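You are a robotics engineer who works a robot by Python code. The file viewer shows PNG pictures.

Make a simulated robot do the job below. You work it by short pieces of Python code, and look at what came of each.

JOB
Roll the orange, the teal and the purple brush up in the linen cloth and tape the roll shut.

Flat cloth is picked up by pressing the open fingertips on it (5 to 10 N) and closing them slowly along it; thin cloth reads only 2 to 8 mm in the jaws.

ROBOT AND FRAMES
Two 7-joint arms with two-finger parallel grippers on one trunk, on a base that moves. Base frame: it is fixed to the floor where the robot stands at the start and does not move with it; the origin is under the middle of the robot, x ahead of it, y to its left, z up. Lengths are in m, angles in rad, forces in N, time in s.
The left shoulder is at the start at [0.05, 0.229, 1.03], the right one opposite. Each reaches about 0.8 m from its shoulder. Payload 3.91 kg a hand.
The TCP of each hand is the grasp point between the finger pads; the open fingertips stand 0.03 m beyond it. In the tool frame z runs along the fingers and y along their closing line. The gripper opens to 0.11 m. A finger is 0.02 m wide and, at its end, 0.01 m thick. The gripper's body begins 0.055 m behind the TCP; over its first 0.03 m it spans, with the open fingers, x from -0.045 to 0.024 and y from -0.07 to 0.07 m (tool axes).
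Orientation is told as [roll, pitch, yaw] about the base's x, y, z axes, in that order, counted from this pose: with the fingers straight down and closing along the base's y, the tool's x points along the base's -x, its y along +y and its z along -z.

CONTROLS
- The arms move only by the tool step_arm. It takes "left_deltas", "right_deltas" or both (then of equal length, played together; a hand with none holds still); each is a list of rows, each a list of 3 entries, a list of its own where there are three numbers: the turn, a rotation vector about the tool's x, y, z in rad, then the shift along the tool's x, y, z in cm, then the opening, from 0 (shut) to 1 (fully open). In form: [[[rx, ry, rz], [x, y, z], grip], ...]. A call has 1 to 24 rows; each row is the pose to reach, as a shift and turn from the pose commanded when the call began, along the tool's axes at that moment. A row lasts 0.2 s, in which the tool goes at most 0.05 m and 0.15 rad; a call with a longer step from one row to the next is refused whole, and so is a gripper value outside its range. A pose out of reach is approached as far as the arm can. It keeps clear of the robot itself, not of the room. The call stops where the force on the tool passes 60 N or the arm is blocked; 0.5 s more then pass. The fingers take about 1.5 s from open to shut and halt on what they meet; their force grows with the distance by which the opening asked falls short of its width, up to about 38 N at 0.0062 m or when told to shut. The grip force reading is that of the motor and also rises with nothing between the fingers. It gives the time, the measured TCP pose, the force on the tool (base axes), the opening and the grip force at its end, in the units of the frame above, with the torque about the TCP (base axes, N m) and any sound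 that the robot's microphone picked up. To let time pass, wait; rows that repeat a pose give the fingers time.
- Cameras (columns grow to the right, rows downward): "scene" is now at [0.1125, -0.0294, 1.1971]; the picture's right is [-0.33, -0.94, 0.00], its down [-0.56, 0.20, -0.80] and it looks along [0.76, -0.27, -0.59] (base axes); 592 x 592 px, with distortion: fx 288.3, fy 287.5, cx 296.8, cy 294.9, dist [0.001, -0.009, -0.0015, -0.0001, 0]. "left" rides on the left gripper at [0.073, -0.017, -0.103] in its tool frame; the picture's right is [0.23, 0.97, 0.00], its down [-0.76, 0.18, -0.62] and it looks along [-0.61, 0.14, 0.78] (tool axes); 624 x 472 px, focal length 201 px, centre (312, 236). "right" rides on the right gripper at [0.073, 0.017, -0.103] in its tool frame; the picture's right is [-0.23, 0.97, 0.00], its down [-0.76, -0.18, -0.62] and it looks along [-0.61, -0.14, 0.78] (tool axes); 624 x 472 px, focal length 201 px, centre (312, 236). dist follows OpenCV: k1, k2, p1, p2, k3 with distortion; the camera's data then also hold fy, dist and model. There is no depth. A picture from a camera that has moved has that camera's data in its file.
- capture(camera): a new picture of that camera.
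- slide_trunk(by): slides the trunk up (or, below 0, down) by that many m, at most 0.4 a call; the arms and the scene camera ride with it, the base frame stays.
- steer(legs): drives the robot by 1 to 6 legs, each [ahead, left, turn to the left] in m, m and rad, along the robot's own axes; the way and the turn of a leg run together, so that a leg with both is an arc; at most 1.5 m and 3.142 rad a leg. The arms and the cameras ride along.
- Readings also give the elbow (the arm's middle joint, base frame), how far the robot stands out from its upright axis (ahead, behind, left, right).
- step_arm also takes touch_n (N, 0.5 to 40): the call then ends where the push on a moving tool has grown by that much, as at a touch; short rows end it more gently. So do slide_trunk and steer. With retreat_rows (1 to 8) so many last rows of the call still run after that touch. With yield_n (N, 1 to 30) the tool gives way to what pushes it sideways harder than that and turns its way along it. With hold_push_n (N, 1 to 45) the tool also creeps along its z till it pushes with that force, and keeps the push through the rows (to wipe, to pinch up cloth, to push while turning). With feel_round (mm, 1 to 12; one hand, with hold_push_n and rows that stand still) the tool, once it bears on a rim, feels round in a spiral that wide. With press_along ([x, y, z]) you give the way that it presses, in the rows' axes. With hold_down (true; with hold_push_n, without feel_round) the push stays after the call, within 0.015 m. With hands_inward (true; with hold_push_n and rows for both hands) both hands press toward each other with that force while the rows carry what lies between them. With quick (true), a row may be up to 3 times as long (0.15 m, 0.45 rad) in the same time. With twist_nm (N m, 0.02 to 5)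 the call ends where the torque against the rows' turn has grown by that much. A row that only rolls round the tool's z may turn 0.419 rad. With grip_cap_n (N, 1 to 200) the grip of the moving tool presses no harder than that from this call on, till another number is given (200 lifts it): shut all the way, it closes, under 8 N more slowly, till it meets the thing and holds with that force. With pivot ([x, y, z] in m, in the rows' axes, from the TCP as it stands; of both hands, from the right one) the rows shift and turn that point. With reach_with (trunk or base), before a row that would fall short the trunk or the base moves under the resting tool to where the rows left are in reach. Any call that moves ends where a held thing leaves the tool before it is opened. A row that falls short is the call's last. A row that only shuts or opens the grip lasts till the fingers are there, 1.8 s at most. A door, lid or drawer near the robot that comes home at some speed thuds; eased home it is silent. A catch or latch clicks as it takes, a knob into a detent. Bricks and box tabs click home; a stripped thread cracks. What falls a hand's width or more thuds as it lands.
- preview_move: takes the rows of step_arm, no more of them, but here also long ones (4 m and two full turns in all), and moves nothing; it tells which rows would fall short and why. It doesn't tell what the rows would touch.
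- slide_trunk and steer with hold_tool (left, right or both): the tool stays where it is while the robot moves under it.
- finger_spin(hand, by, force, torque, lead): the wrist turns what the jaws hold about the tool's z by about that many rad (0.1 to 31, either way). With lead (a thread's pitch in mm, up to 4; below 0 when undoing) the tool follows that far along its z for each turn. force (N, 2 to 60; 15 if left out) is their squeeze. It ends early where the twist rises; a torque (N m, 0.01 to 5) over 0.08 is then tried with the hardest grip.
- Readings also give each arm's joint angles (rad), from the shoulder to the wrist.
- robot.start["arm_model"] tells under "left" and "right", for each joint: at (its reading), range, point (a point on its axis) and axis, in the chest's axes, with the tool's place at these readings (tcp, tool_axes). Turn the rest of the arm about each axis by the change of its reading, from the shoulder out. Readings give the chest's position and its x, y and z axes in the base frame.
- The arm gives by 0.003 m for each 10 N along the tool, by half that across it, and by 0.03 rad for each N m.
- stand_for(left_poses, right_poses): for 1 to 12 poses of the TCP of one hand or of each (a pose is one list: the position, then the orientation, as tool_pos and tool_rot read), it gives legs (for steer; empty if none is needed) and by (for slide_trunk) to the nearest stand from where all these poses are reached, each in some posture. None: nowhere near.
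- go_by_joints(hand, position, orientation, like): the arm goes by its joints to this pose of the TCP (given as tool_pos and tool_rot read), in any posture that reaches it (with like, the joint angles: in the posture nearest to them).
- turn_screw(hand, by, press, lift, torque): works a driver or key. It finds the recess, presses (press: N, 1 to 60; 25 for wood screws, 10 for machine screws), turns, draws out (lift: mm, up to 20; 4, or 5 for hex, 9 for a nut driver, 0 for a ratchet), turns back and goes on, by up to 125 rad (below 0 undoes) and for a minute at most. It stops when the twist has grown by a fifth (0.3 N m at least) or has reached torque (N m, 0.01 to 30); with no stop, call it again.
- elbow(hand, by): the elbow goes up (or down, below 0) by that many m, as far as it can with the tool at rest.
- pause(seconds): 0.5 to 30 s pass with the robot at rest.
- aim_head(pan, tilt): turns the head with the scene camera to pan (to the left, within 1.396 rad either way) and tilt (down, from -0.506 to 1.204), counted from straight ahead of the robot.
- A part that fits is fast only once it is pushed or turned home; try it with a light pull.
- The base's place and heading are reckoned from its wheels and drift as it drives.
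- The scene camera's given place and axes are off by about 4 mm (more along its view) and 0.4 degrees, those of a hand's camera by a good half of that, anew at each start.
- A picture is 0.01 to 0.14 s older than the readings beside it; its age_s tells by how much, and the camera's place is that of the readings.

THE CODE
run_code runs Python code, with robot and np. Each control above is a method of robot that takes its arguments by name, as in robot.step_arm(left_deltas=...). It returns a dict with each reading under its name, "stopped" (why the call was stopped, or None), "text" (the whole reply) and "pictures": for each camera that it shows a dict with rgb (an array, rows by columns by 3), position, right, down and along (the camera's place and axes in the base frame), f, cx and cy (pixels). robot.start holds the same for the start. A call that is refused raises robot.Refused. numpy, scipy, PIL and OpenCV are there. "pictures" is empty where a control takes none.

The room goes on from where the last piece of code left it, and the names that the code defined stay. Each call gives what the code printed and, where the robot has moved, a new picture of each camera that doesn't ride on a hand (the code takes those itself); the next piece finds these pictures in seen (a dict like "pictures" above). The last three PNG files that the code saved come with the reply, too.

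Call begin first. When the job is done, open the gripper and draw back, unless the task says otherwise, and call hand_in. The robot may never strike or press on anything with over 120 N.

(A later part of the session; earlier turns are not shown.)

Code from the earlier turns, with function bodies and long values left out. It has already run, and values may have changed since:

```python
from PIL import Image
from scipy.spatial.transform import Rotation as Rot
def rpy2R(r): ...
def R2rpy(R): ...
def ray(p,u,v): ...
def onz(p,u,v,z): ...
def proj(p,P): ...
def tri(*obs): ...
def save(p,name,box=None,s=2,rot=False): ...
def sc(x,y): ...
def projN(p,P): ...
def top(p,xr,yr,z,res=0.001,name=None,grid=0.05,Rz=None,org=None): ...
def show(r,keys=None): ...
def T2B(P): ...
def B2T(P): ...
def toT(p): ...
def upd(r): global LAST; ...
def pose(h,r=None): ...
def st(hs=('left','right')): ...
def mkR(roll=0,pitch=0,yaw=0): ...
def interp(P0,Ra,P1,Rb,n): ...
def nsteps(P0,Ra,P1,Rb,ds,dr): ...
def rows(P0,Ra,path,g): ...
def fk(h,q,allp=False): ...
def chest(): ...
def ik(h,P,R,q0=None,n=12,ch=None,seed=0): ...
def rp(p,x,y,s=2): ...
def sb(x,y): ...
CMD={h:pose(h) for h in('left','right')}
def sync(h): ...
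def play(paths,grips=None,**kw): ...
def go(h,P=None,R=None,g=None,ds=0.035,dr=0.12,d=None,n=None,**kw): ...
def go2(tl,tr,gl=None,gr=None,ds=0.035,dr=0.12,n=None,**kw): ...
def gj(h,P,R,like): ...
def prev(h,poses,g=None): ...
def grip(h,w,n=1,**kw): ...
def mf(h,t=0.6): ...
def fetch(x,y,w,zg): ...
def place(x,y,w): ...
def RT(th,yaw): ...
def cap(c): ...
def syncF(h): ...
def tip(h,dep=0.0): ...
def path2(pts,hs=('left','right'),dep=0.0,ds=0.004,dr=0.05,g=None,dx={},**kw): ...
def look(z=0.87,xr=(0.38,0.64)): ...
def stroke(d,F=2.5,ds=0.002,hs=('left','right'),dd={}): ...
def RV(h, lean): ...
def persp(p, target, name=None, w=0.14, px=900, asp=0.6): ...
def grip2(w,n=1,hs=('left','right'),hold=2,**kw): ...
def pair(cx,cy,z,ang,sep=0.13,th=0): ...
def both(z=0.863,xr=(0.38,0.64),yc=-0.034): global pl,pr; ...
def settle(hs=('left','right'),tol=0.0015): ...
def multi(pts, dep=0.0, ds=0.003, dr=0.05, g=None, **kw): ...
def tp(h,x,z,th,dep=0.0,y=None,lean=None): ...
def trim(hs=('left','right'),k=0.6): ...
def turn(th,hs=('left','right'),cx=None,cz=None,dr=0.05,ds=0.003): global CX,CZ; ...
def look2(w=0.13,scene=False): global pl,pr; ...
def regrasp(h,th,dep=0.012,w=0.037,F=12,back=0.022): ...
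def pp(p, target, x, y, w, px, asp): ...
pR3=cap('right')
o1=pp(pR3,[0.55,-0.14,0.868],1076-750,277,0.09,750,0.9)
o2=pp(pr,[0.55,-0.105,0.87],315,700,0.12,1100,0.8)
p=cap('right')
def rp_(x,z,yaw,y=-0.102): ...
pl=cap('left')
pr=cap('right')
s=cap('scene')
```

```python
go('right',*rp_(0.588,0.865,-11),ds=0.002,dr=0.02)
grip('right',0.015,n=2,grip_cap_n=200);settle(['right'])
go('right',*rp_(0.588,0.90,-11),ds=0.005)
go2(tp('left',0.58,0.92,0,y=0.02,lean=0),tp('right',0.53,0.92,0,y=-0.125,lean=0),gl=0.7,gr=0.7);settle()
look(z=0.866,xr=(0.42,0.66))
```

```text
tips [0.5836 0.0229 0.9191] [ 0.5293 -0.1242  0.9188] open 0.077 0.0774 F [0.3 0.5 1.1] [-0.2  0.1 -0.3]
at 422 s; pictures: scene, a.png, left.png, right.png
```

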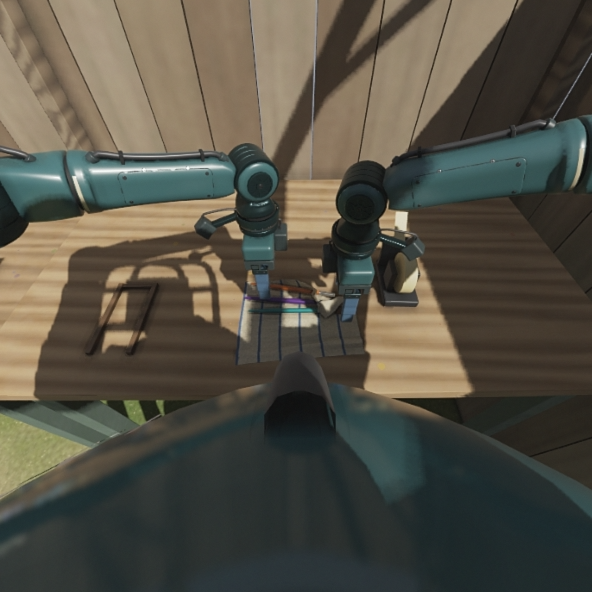

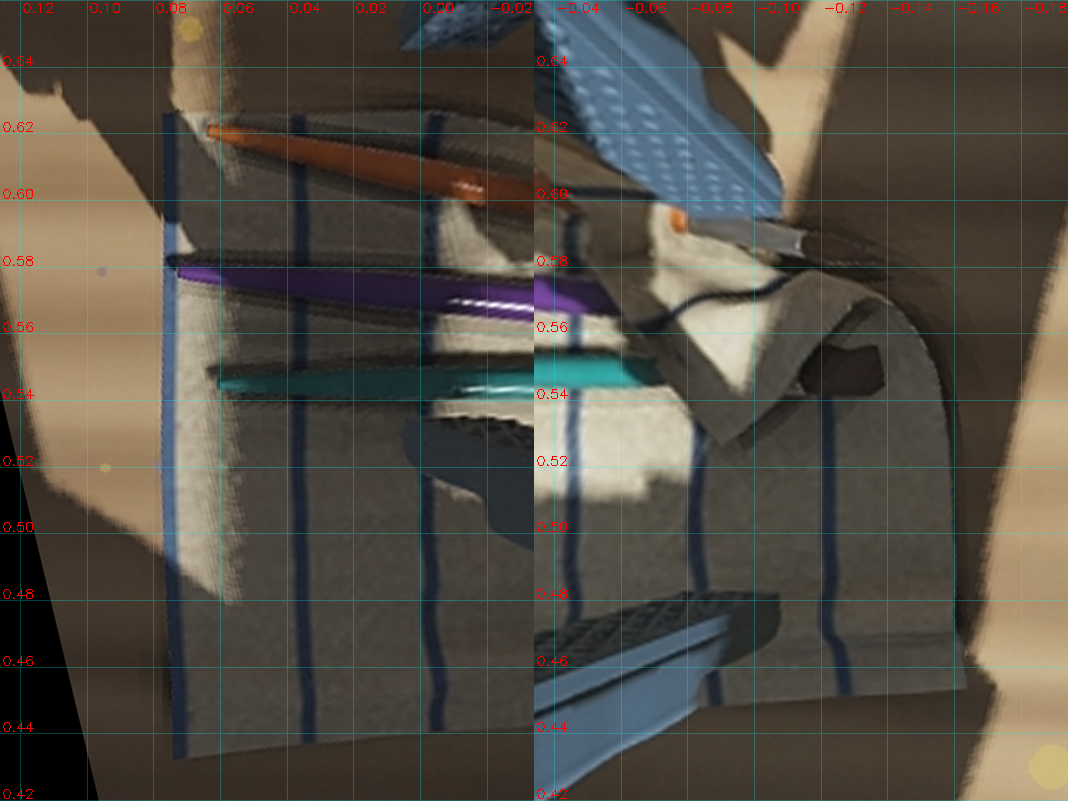

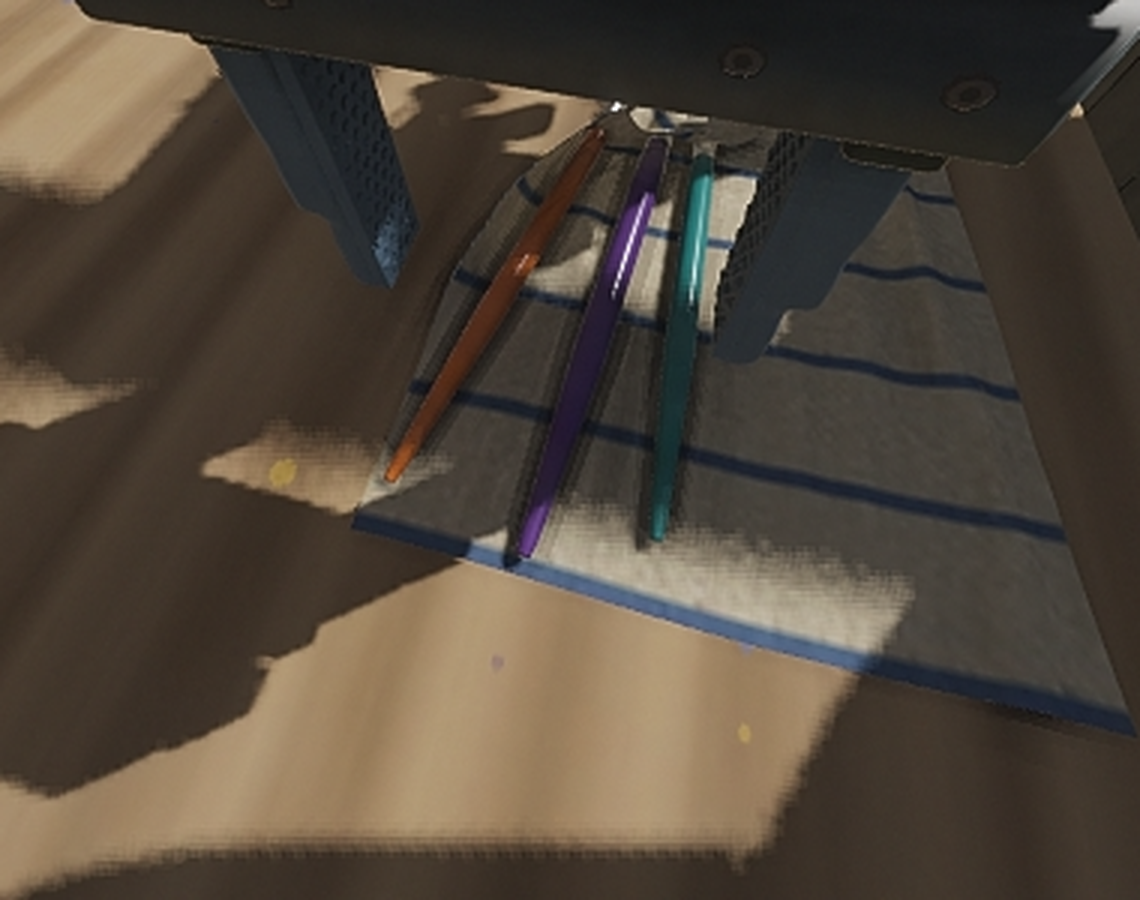

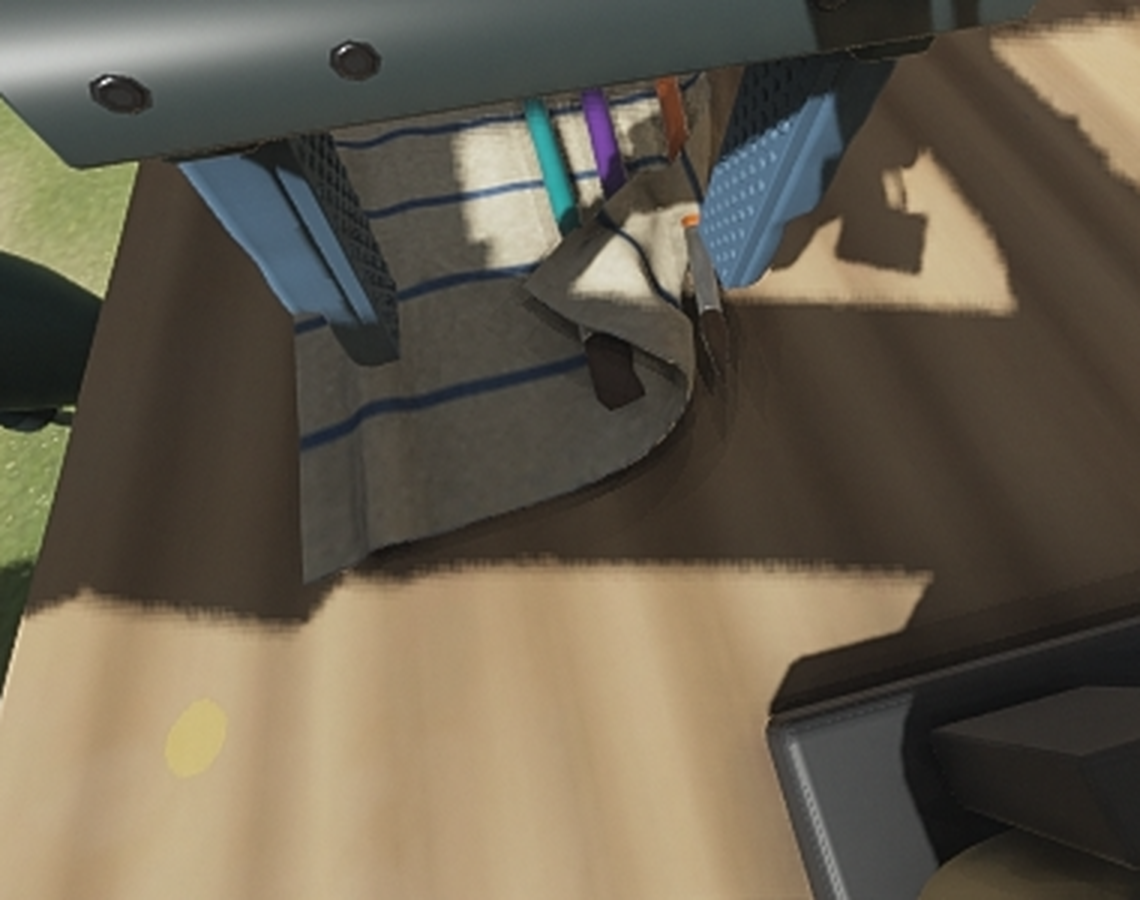

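```python
grip('right',0.004);grip('left',0.022);settle();trim()
def lp_(x,y,z,yaw):
    R=Rot.from_euler('z',np.radians(yaw)).as_matrix()@RT(0,-90);return np.array([x,y,z+0.03]),R
go('right',*tp('right',0.52,0.866,0,y=-0.138,lean=0),ds=0.012)
r=play({'right':[CMD['right']]*10},hold_push_n=4);syncF('right')
go('left',*lp_(0.6075,0.002,0.885,-11.3),ds=0.012);trim(['left'])
go('left',*lp_(0.6075,0.002,0.8637,-11.3),ds=0.004);st()
grip('left',0,grip_cap_n=10);settle(['left']);st(['left'])
go('left',*lp_(0.6075+0.196*0.03,0.002+0.98*0.03,0.866,-11.3),ds=0.002,touch_n=3);st()
pr=cap('right');persp(pr,[0.57,-0.10,0.87],'right.png',w=0.15,px=1000,asp=0.7)
s=cap('scene');save(s,'b.png',(215,265,385,375),7)
```

```text
left pos [0.6077 0.0023 0.893 ] rpy [-0.005 -0.004 -1.763] F [ 0.7 -0.1  0.2] M [ 0.   -0.02  0.  ] open 0.0225 gf 0.0
right pos [ 0.5189 -0.1383  0.8917] rpy [0.007 0.006 1.571] F [ 1.2 -0.7  2.9] M [-0.02 -0.04  0.  ] open 0.0036 gf 0.1
  t 431.1 stopped None
left pos [0.6074 0.0023 0.8932] rpy [-0.005 -0.004 -1.763] F [ 0.2 -0.1 -0.7] M [-0.01 -0.01 -0.01] open 0.0092 gf 7.4
  t 432.9 stopped None
left pos [0.6132 0.0324 0.8955] rpy [-0.005 -0.004 -1.763] F [ 0.4 -0.8 -0.2] M [-0.01 -0.   -0.02] open 0.0092 gf 7.4
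right pos [ 0.5189 -0.1382  0.8917] rpy [0.008 0.005 1.57 ] F [0.5 0.4 3.3] M [ 0.01 -0.06  0.01] open 0.0036 gf 0.2
  t 436.6 stopped None
at 437 s; pictures: scene, right.png, b.png
```

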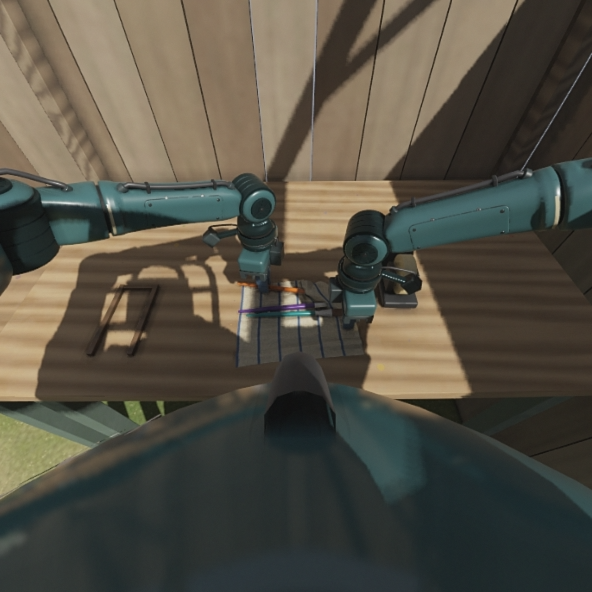

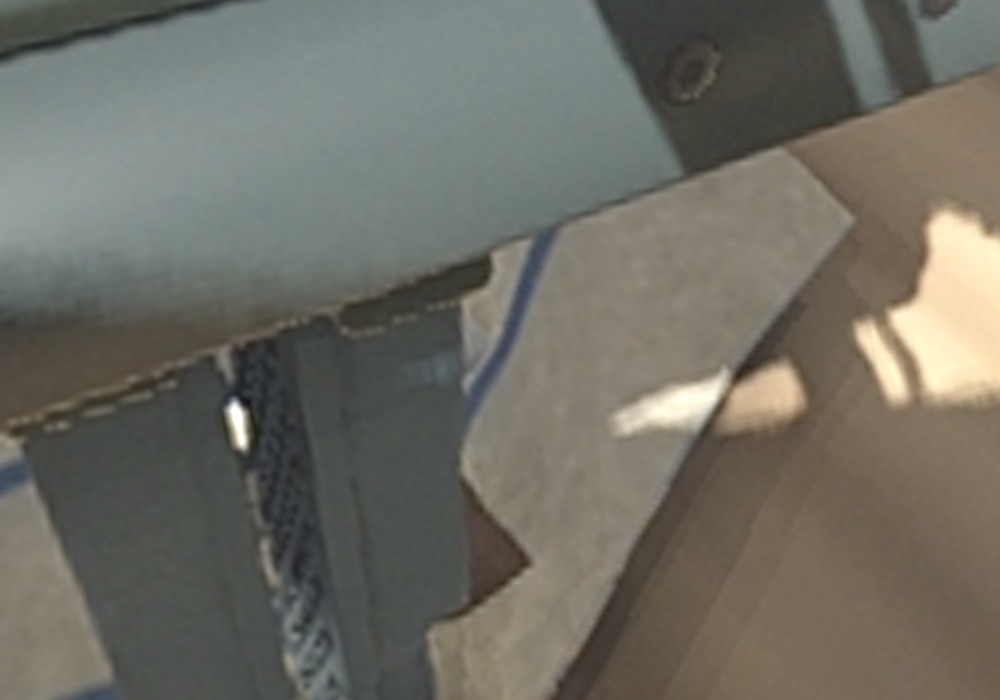

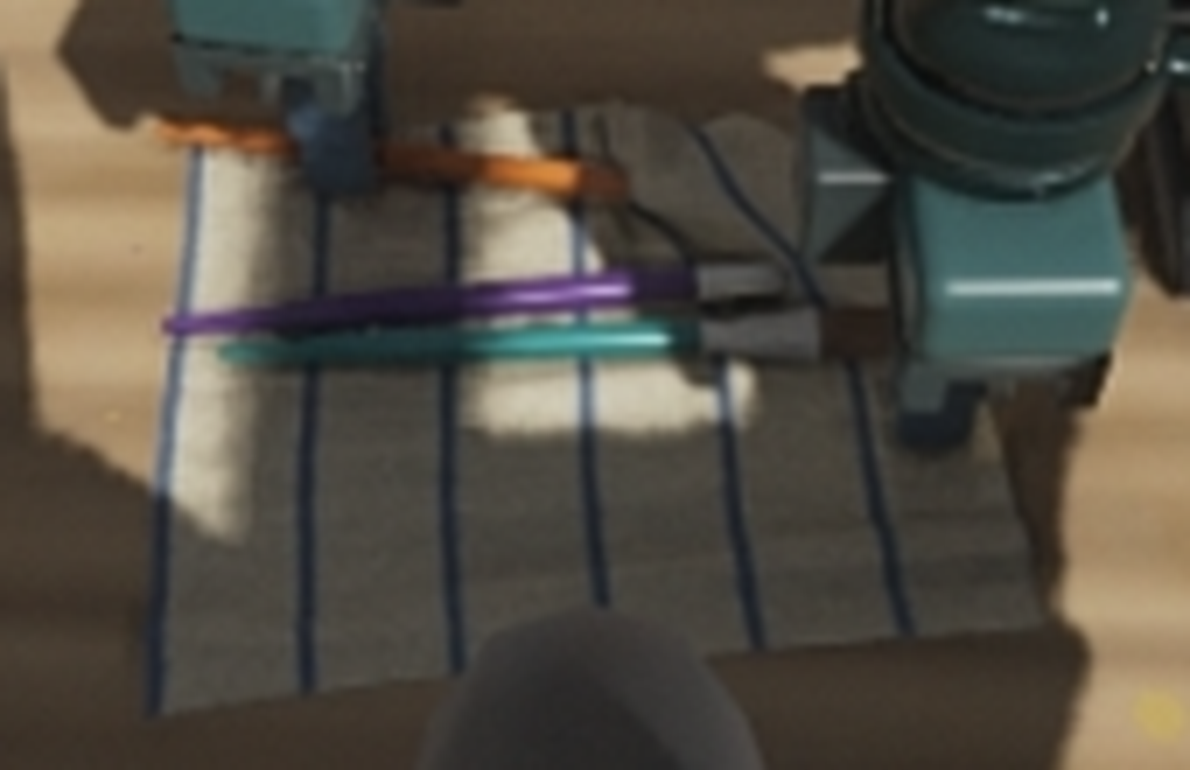

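```python
go('left',*lp_(0.6075+0.196*0.055,0.002+0.98*0.055,0.866,-11.3),ds=0.0015,touch_n=3);st()
s=cap('scene');save(s,'b.png',(205,265,375,375),7)
pl=cap('left');save(pl,'left.png',(200,60,420,260),5,True)
```

```text
left pos [0.6165 0.057  0.8943] rpy [-0.006 -0.005 -1.764] F [-0.5 -0.7  0.1] M [-0.04  0.01  0.01] open 0.0092 gf 8.2
right pos [ 0.5189 -0.138   0.8917] rpy [0.008 0.005 1.57 ] F [-0.1  0.2  2.5] M [-0.02 -0.   -0.01] open 0.0036 gf 0.0
  t 441.2 stopped None
at 441 s; pictures: scene, b.png, left.png
```

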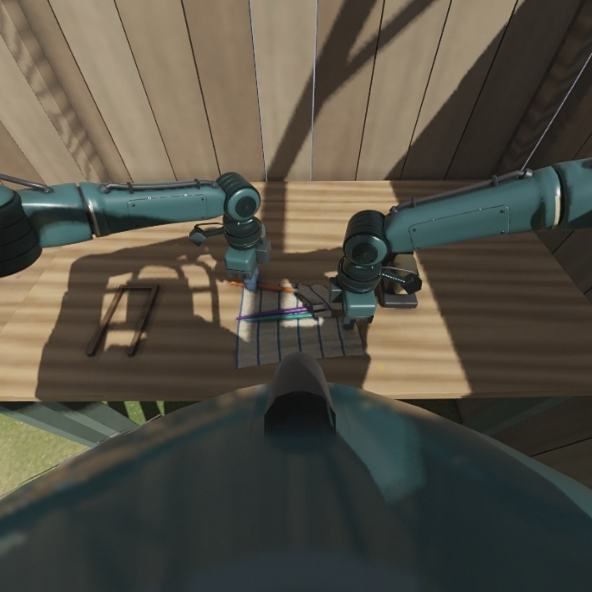

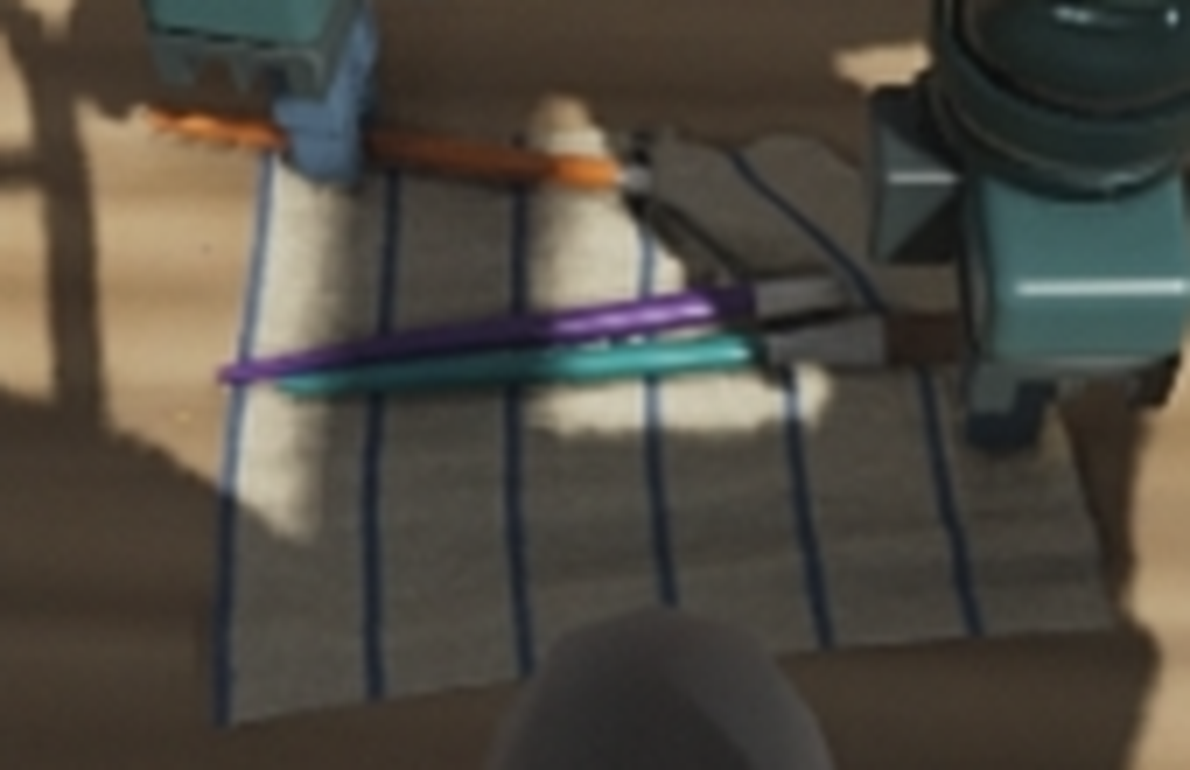

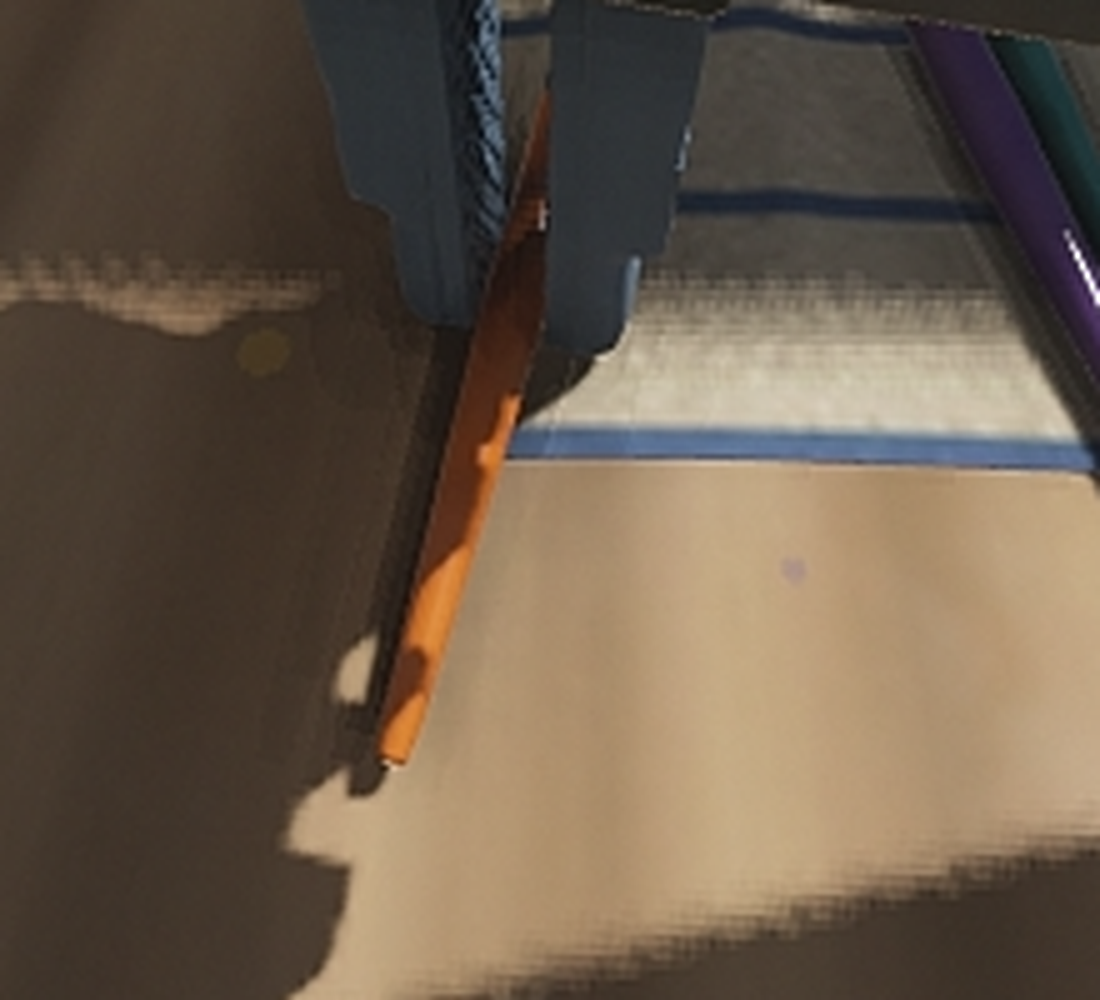

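```python
go('left',*lp_(0.6075+0.196*0.13,0.002+0.98*0.13,0.867,-11.3),ds=0.002,touch_n=3);st()
s=cap('scene');save(s,'b.png',(185,265,375,375),7)
```

```text
left pos [0.6315 0.1294 0.8967] rpy [-0.005 -0.003 -1.762] F [ 0.4 -0.6  0.1] M [ 0.    0.04 -0.02] open 0.0092 gf 7.2
right pos [ 0.5189 -0.1382  0.8917] rpy [0.008 0.005 1.57 ] F [0.7 0.  2.8] M [-0.01 -0.04 -0.02] open 0.0036 gf 0.2
  t 449.7 stopped None
at 450 s; pictures: scene, b.png
```

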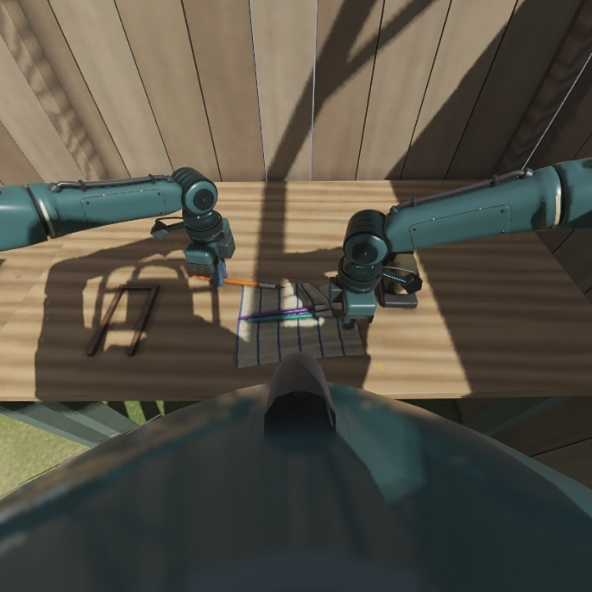

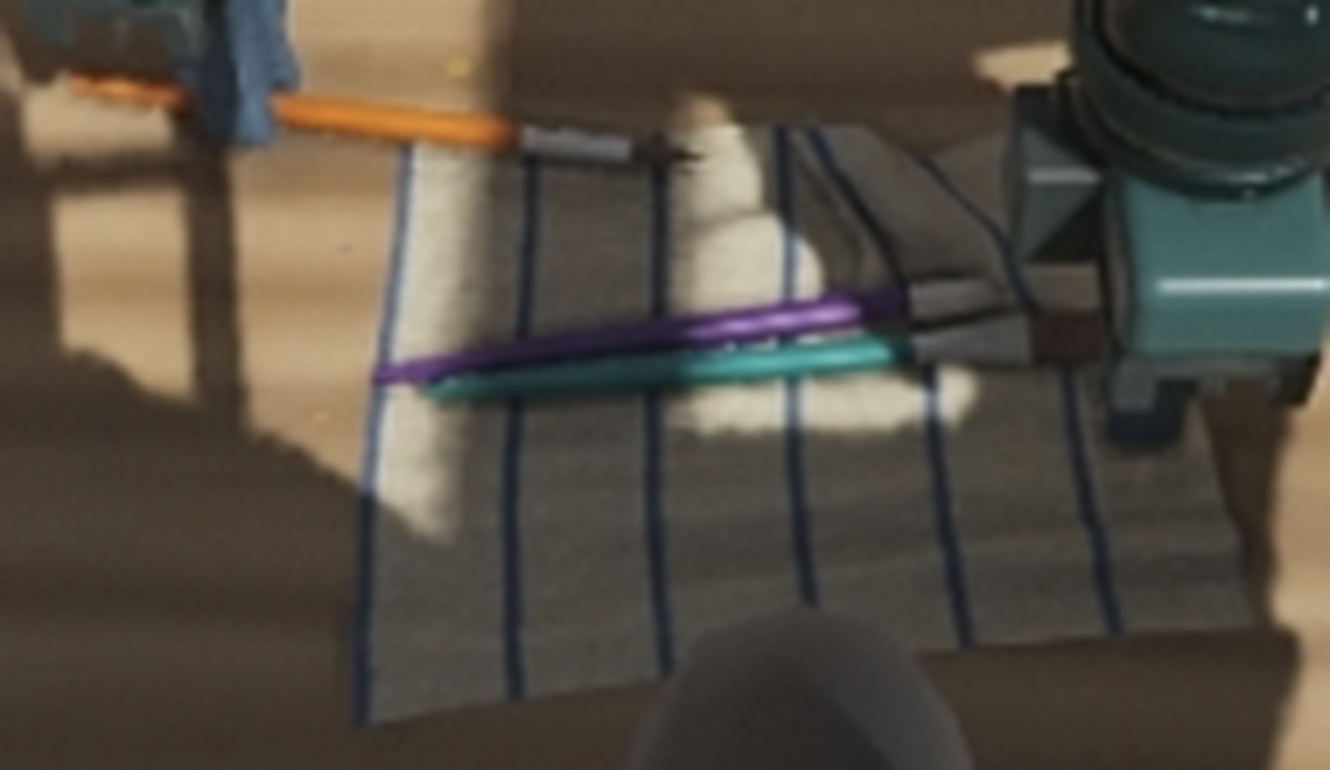

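```python
st()
look()
```

```text
left pos [0.6315 0.1294 0.8967] rpy [-0.005 -0.003 -1.762] F [ 0.4 -0.6  0.1] M [ 0.    0.04 -0.02] open 0.0092 gf 7.2
right pos [ 0.5189 -0.1382  0.8917] rpy [0.008 0.005 1.57 ] F [0.7 0.  2.8] M [-0.01 -0.04 -0.02] open 0.0036 gf 0.2
  t 449.7 stopped None
tips [0.6313 0.1294 0.8667] [ 0.5187 -0.1384  0.8617] open 0.0092 0.0036 F [ 0.4 -0.6  0.1] [0.7 0.  2.8]
at 450 s; pictures: a.png, left.png, right.png
```

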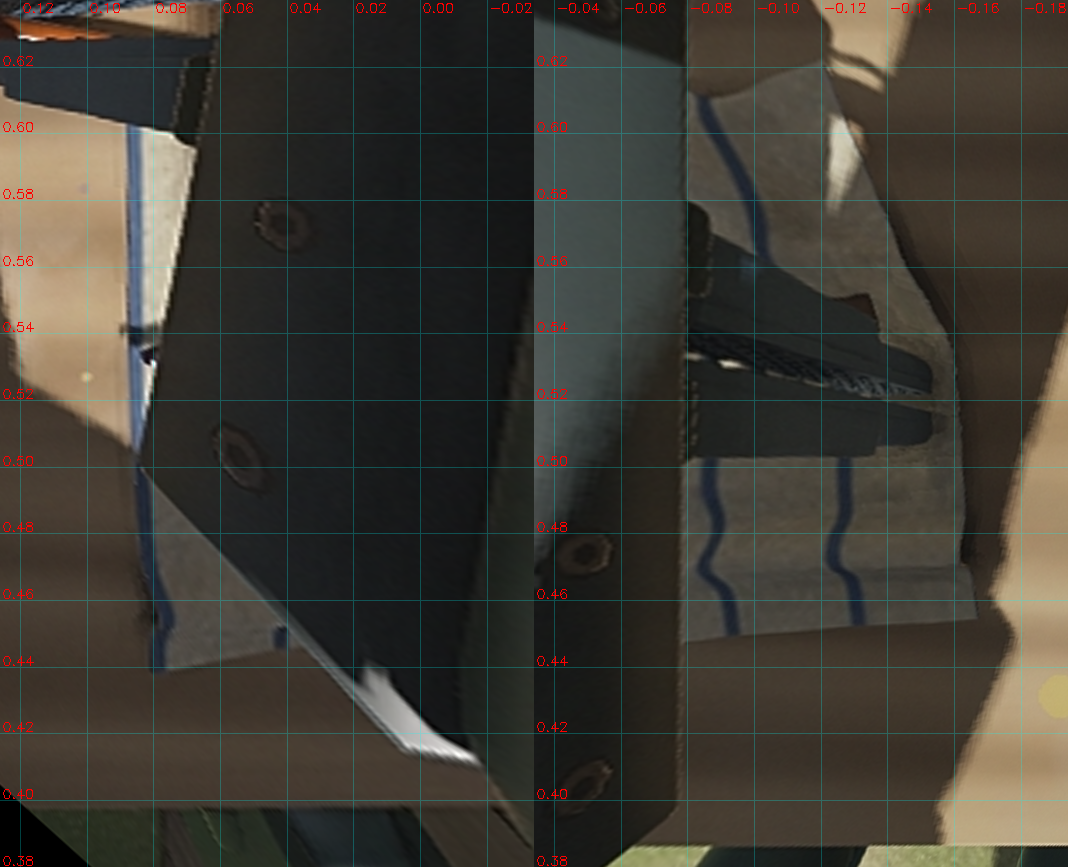

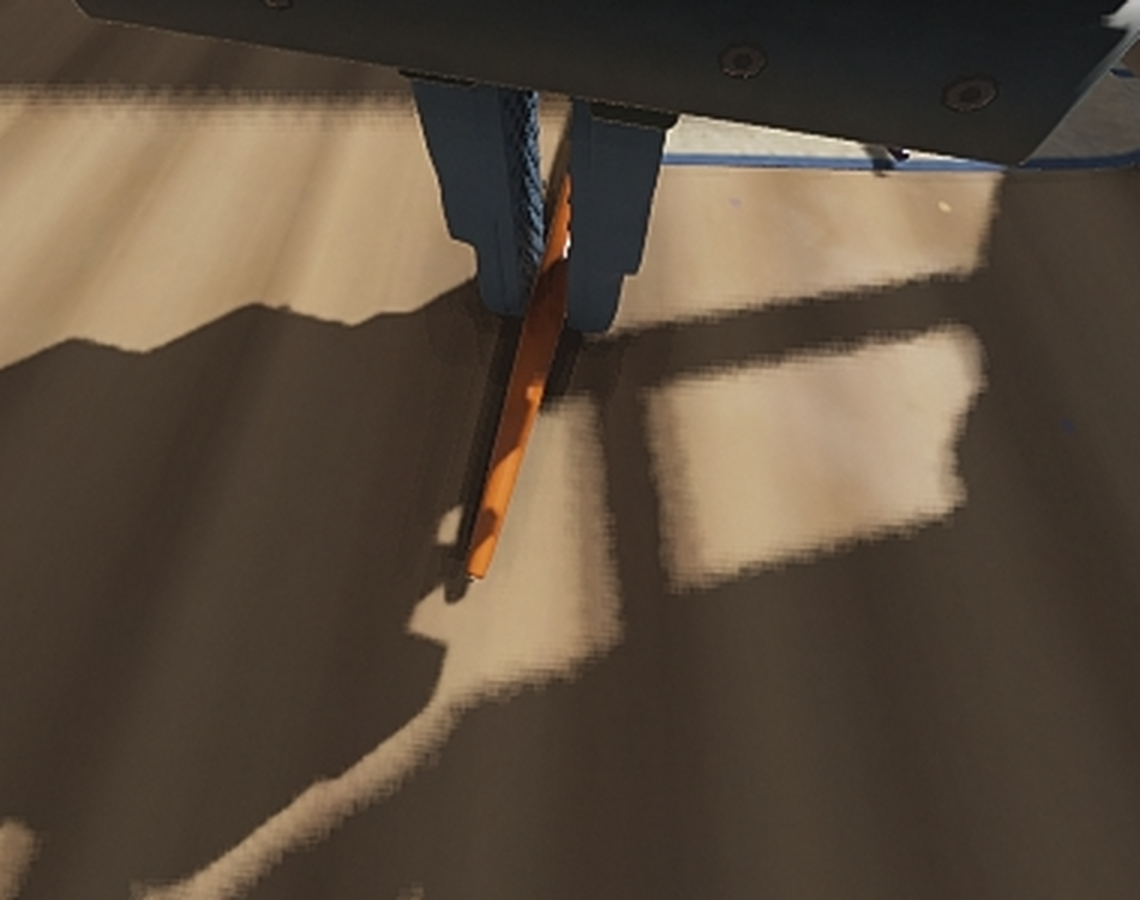

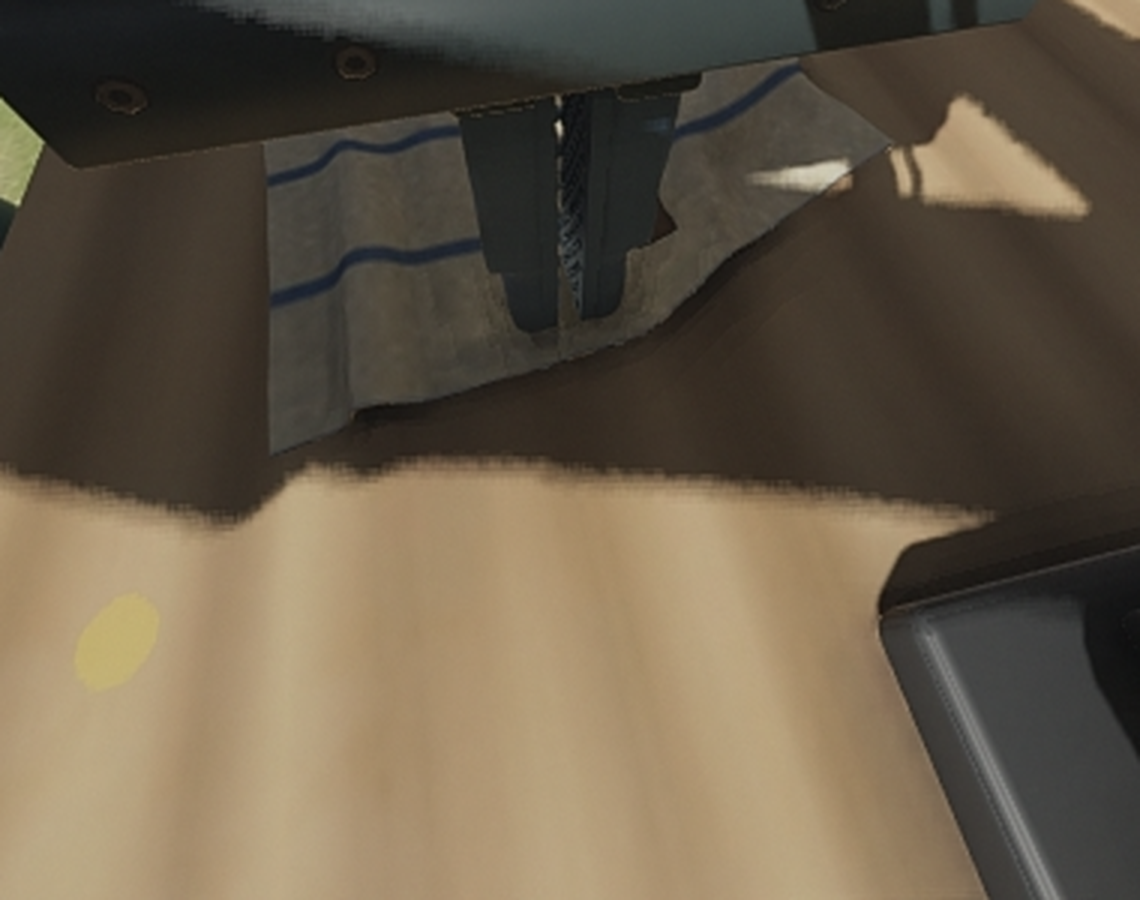

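```python
ps=cap('scene'); save(ps,'scene.png')
top(ps,(0.38,0.78),(-0.32,0.38),0.865,res=0.0006,name='a.png')
```

```text
at 450 s; pictures: scene.png, a.png
```

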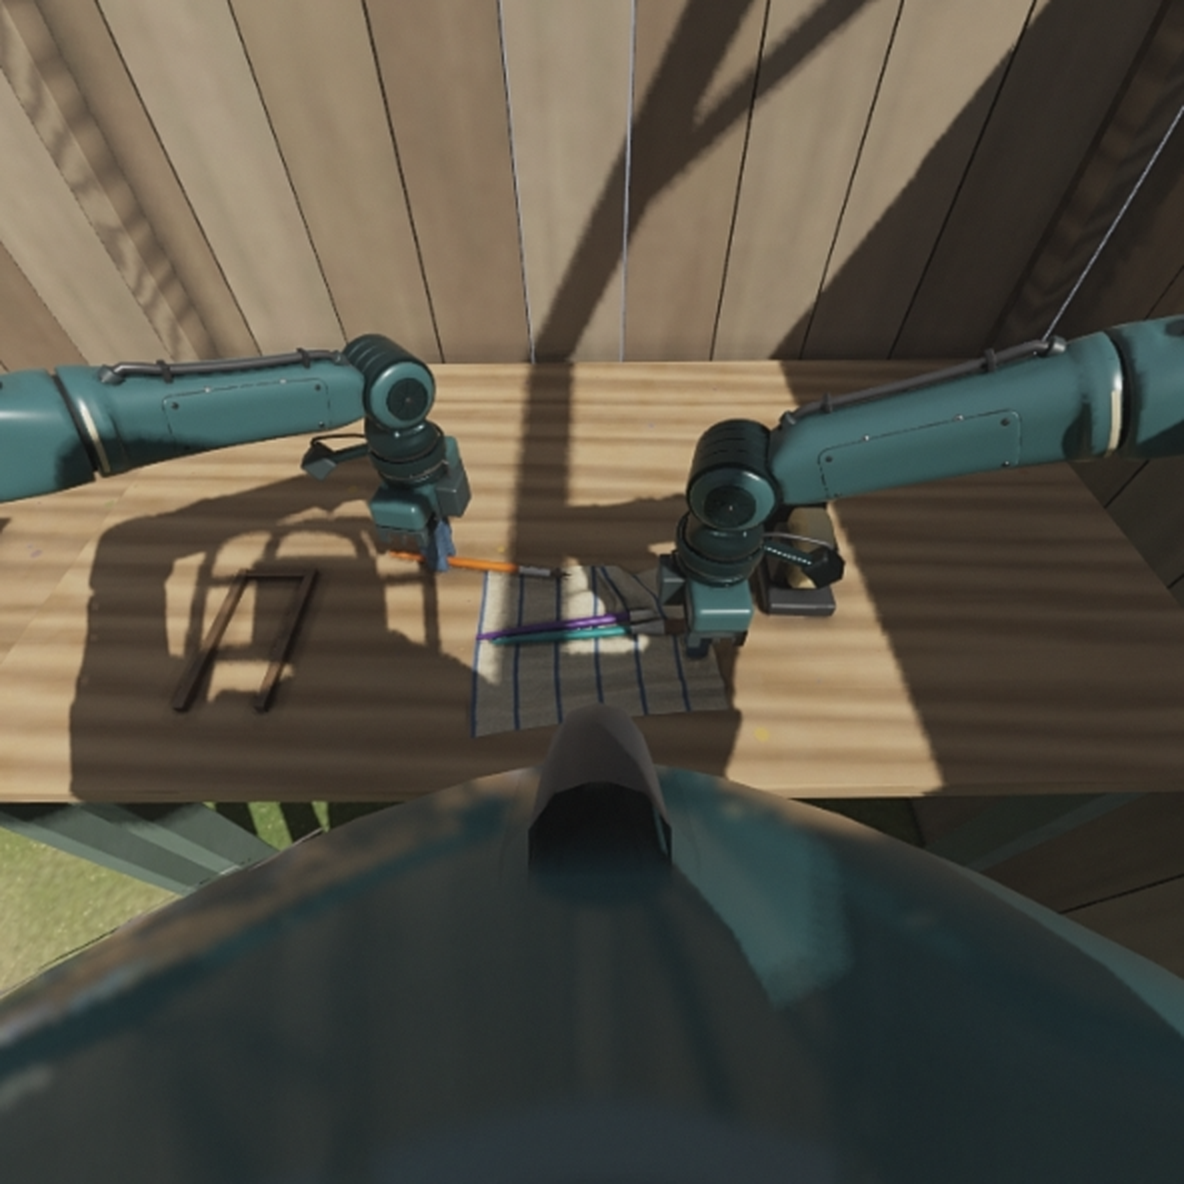

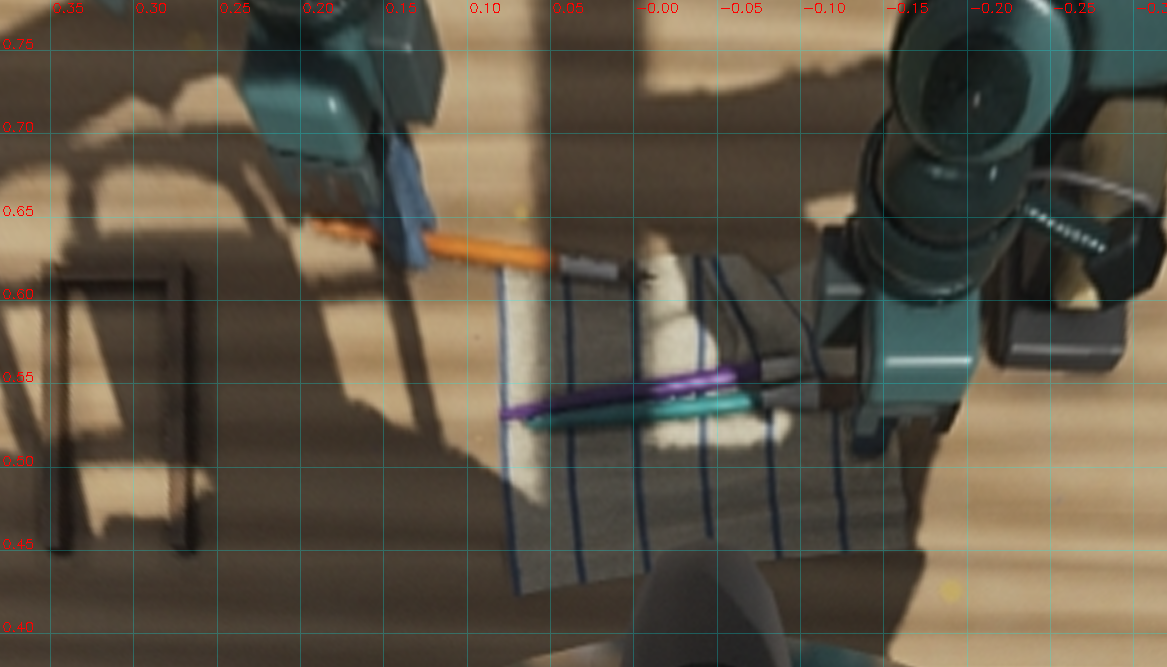

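```python
go('left',*lp_(0.6315,0.1294,0.885,-11.3),ds=0.008)
go('left',*lp_(0.70,0.11,0.885,0),ds=0.015,dr=0.06)
go('left',*lp_(0.70,0.11,0.868,0),ds=0.005)
r=go('left',*lp_(0.70,0.11,0.8625,0),ds=0.001,touch_n=1.0)
st()
pl=cap('left');save(pl,'left.png',s=1.8)
```

```text
left pos [0.6975 0.1103 0.8932] rpy [-0.005 -0.004 -1.568] F [ 0.8 -0.4 -0.8] M [0.01 0.   0.02] open 0.0092 gf 7.4
right pos [ 0.5188 -0.1382  0.8917] rpy [0.008 0.005 1.57 ] F [0.3 0.5 3.5] M [-0.04 -0.07 -0.02] open 0.0036 gf 0.0
  t 454.5 stopped None
at 454 s; pictures: scene, left.png
```

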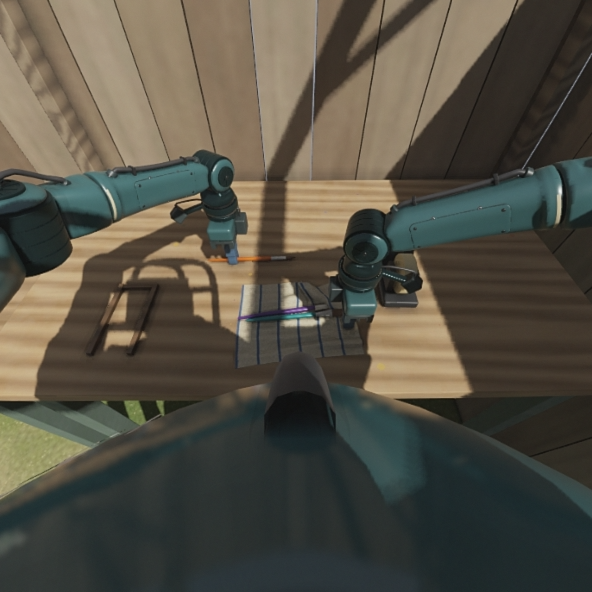

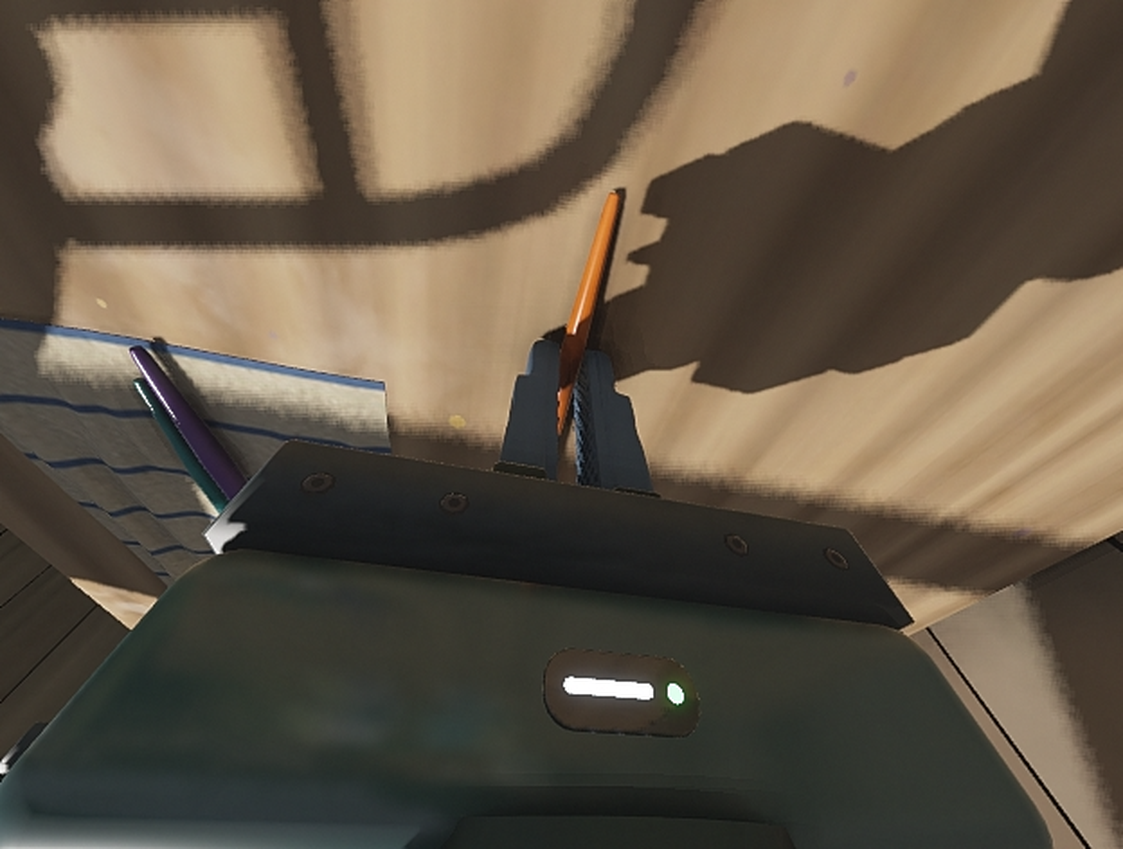

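```python
go('left',*lp_(0.70,0.11,0.8612,0),ds=0.001,touch_n=1.0)
grip('left',0.018,n=5,grip_cap_n=200);settle(['left'])
go('left',*lp_(0.70,0.11,0.91,0),ds=0.008)
go('left',*lp_(0.54,0.02,0.925,0),ds=0.025,g=0.036/0.11)
settle(['left'])
pl=cap('left');save(pl,'left.png',s=1.8)
ps=cap('scene')
a=top(pl,(0.48,0.60),(-0.16,0.10),0.867,res=0.00025,grid=0.02);b=top(ps,(0.48,0.60),(-0.16,0.10),0.867,res=0.00025,grid=0.02)
Image.fromarray(np.vstack([a,b])).save('a.png')
```

```text
STOP: stopped in row 2 (left hand): the force on the tool changed by as much as was asked; the commanded pose now lies on the row's line, as far along as the tool got
at 461 s; pictures: scene, left.png, a.png
```

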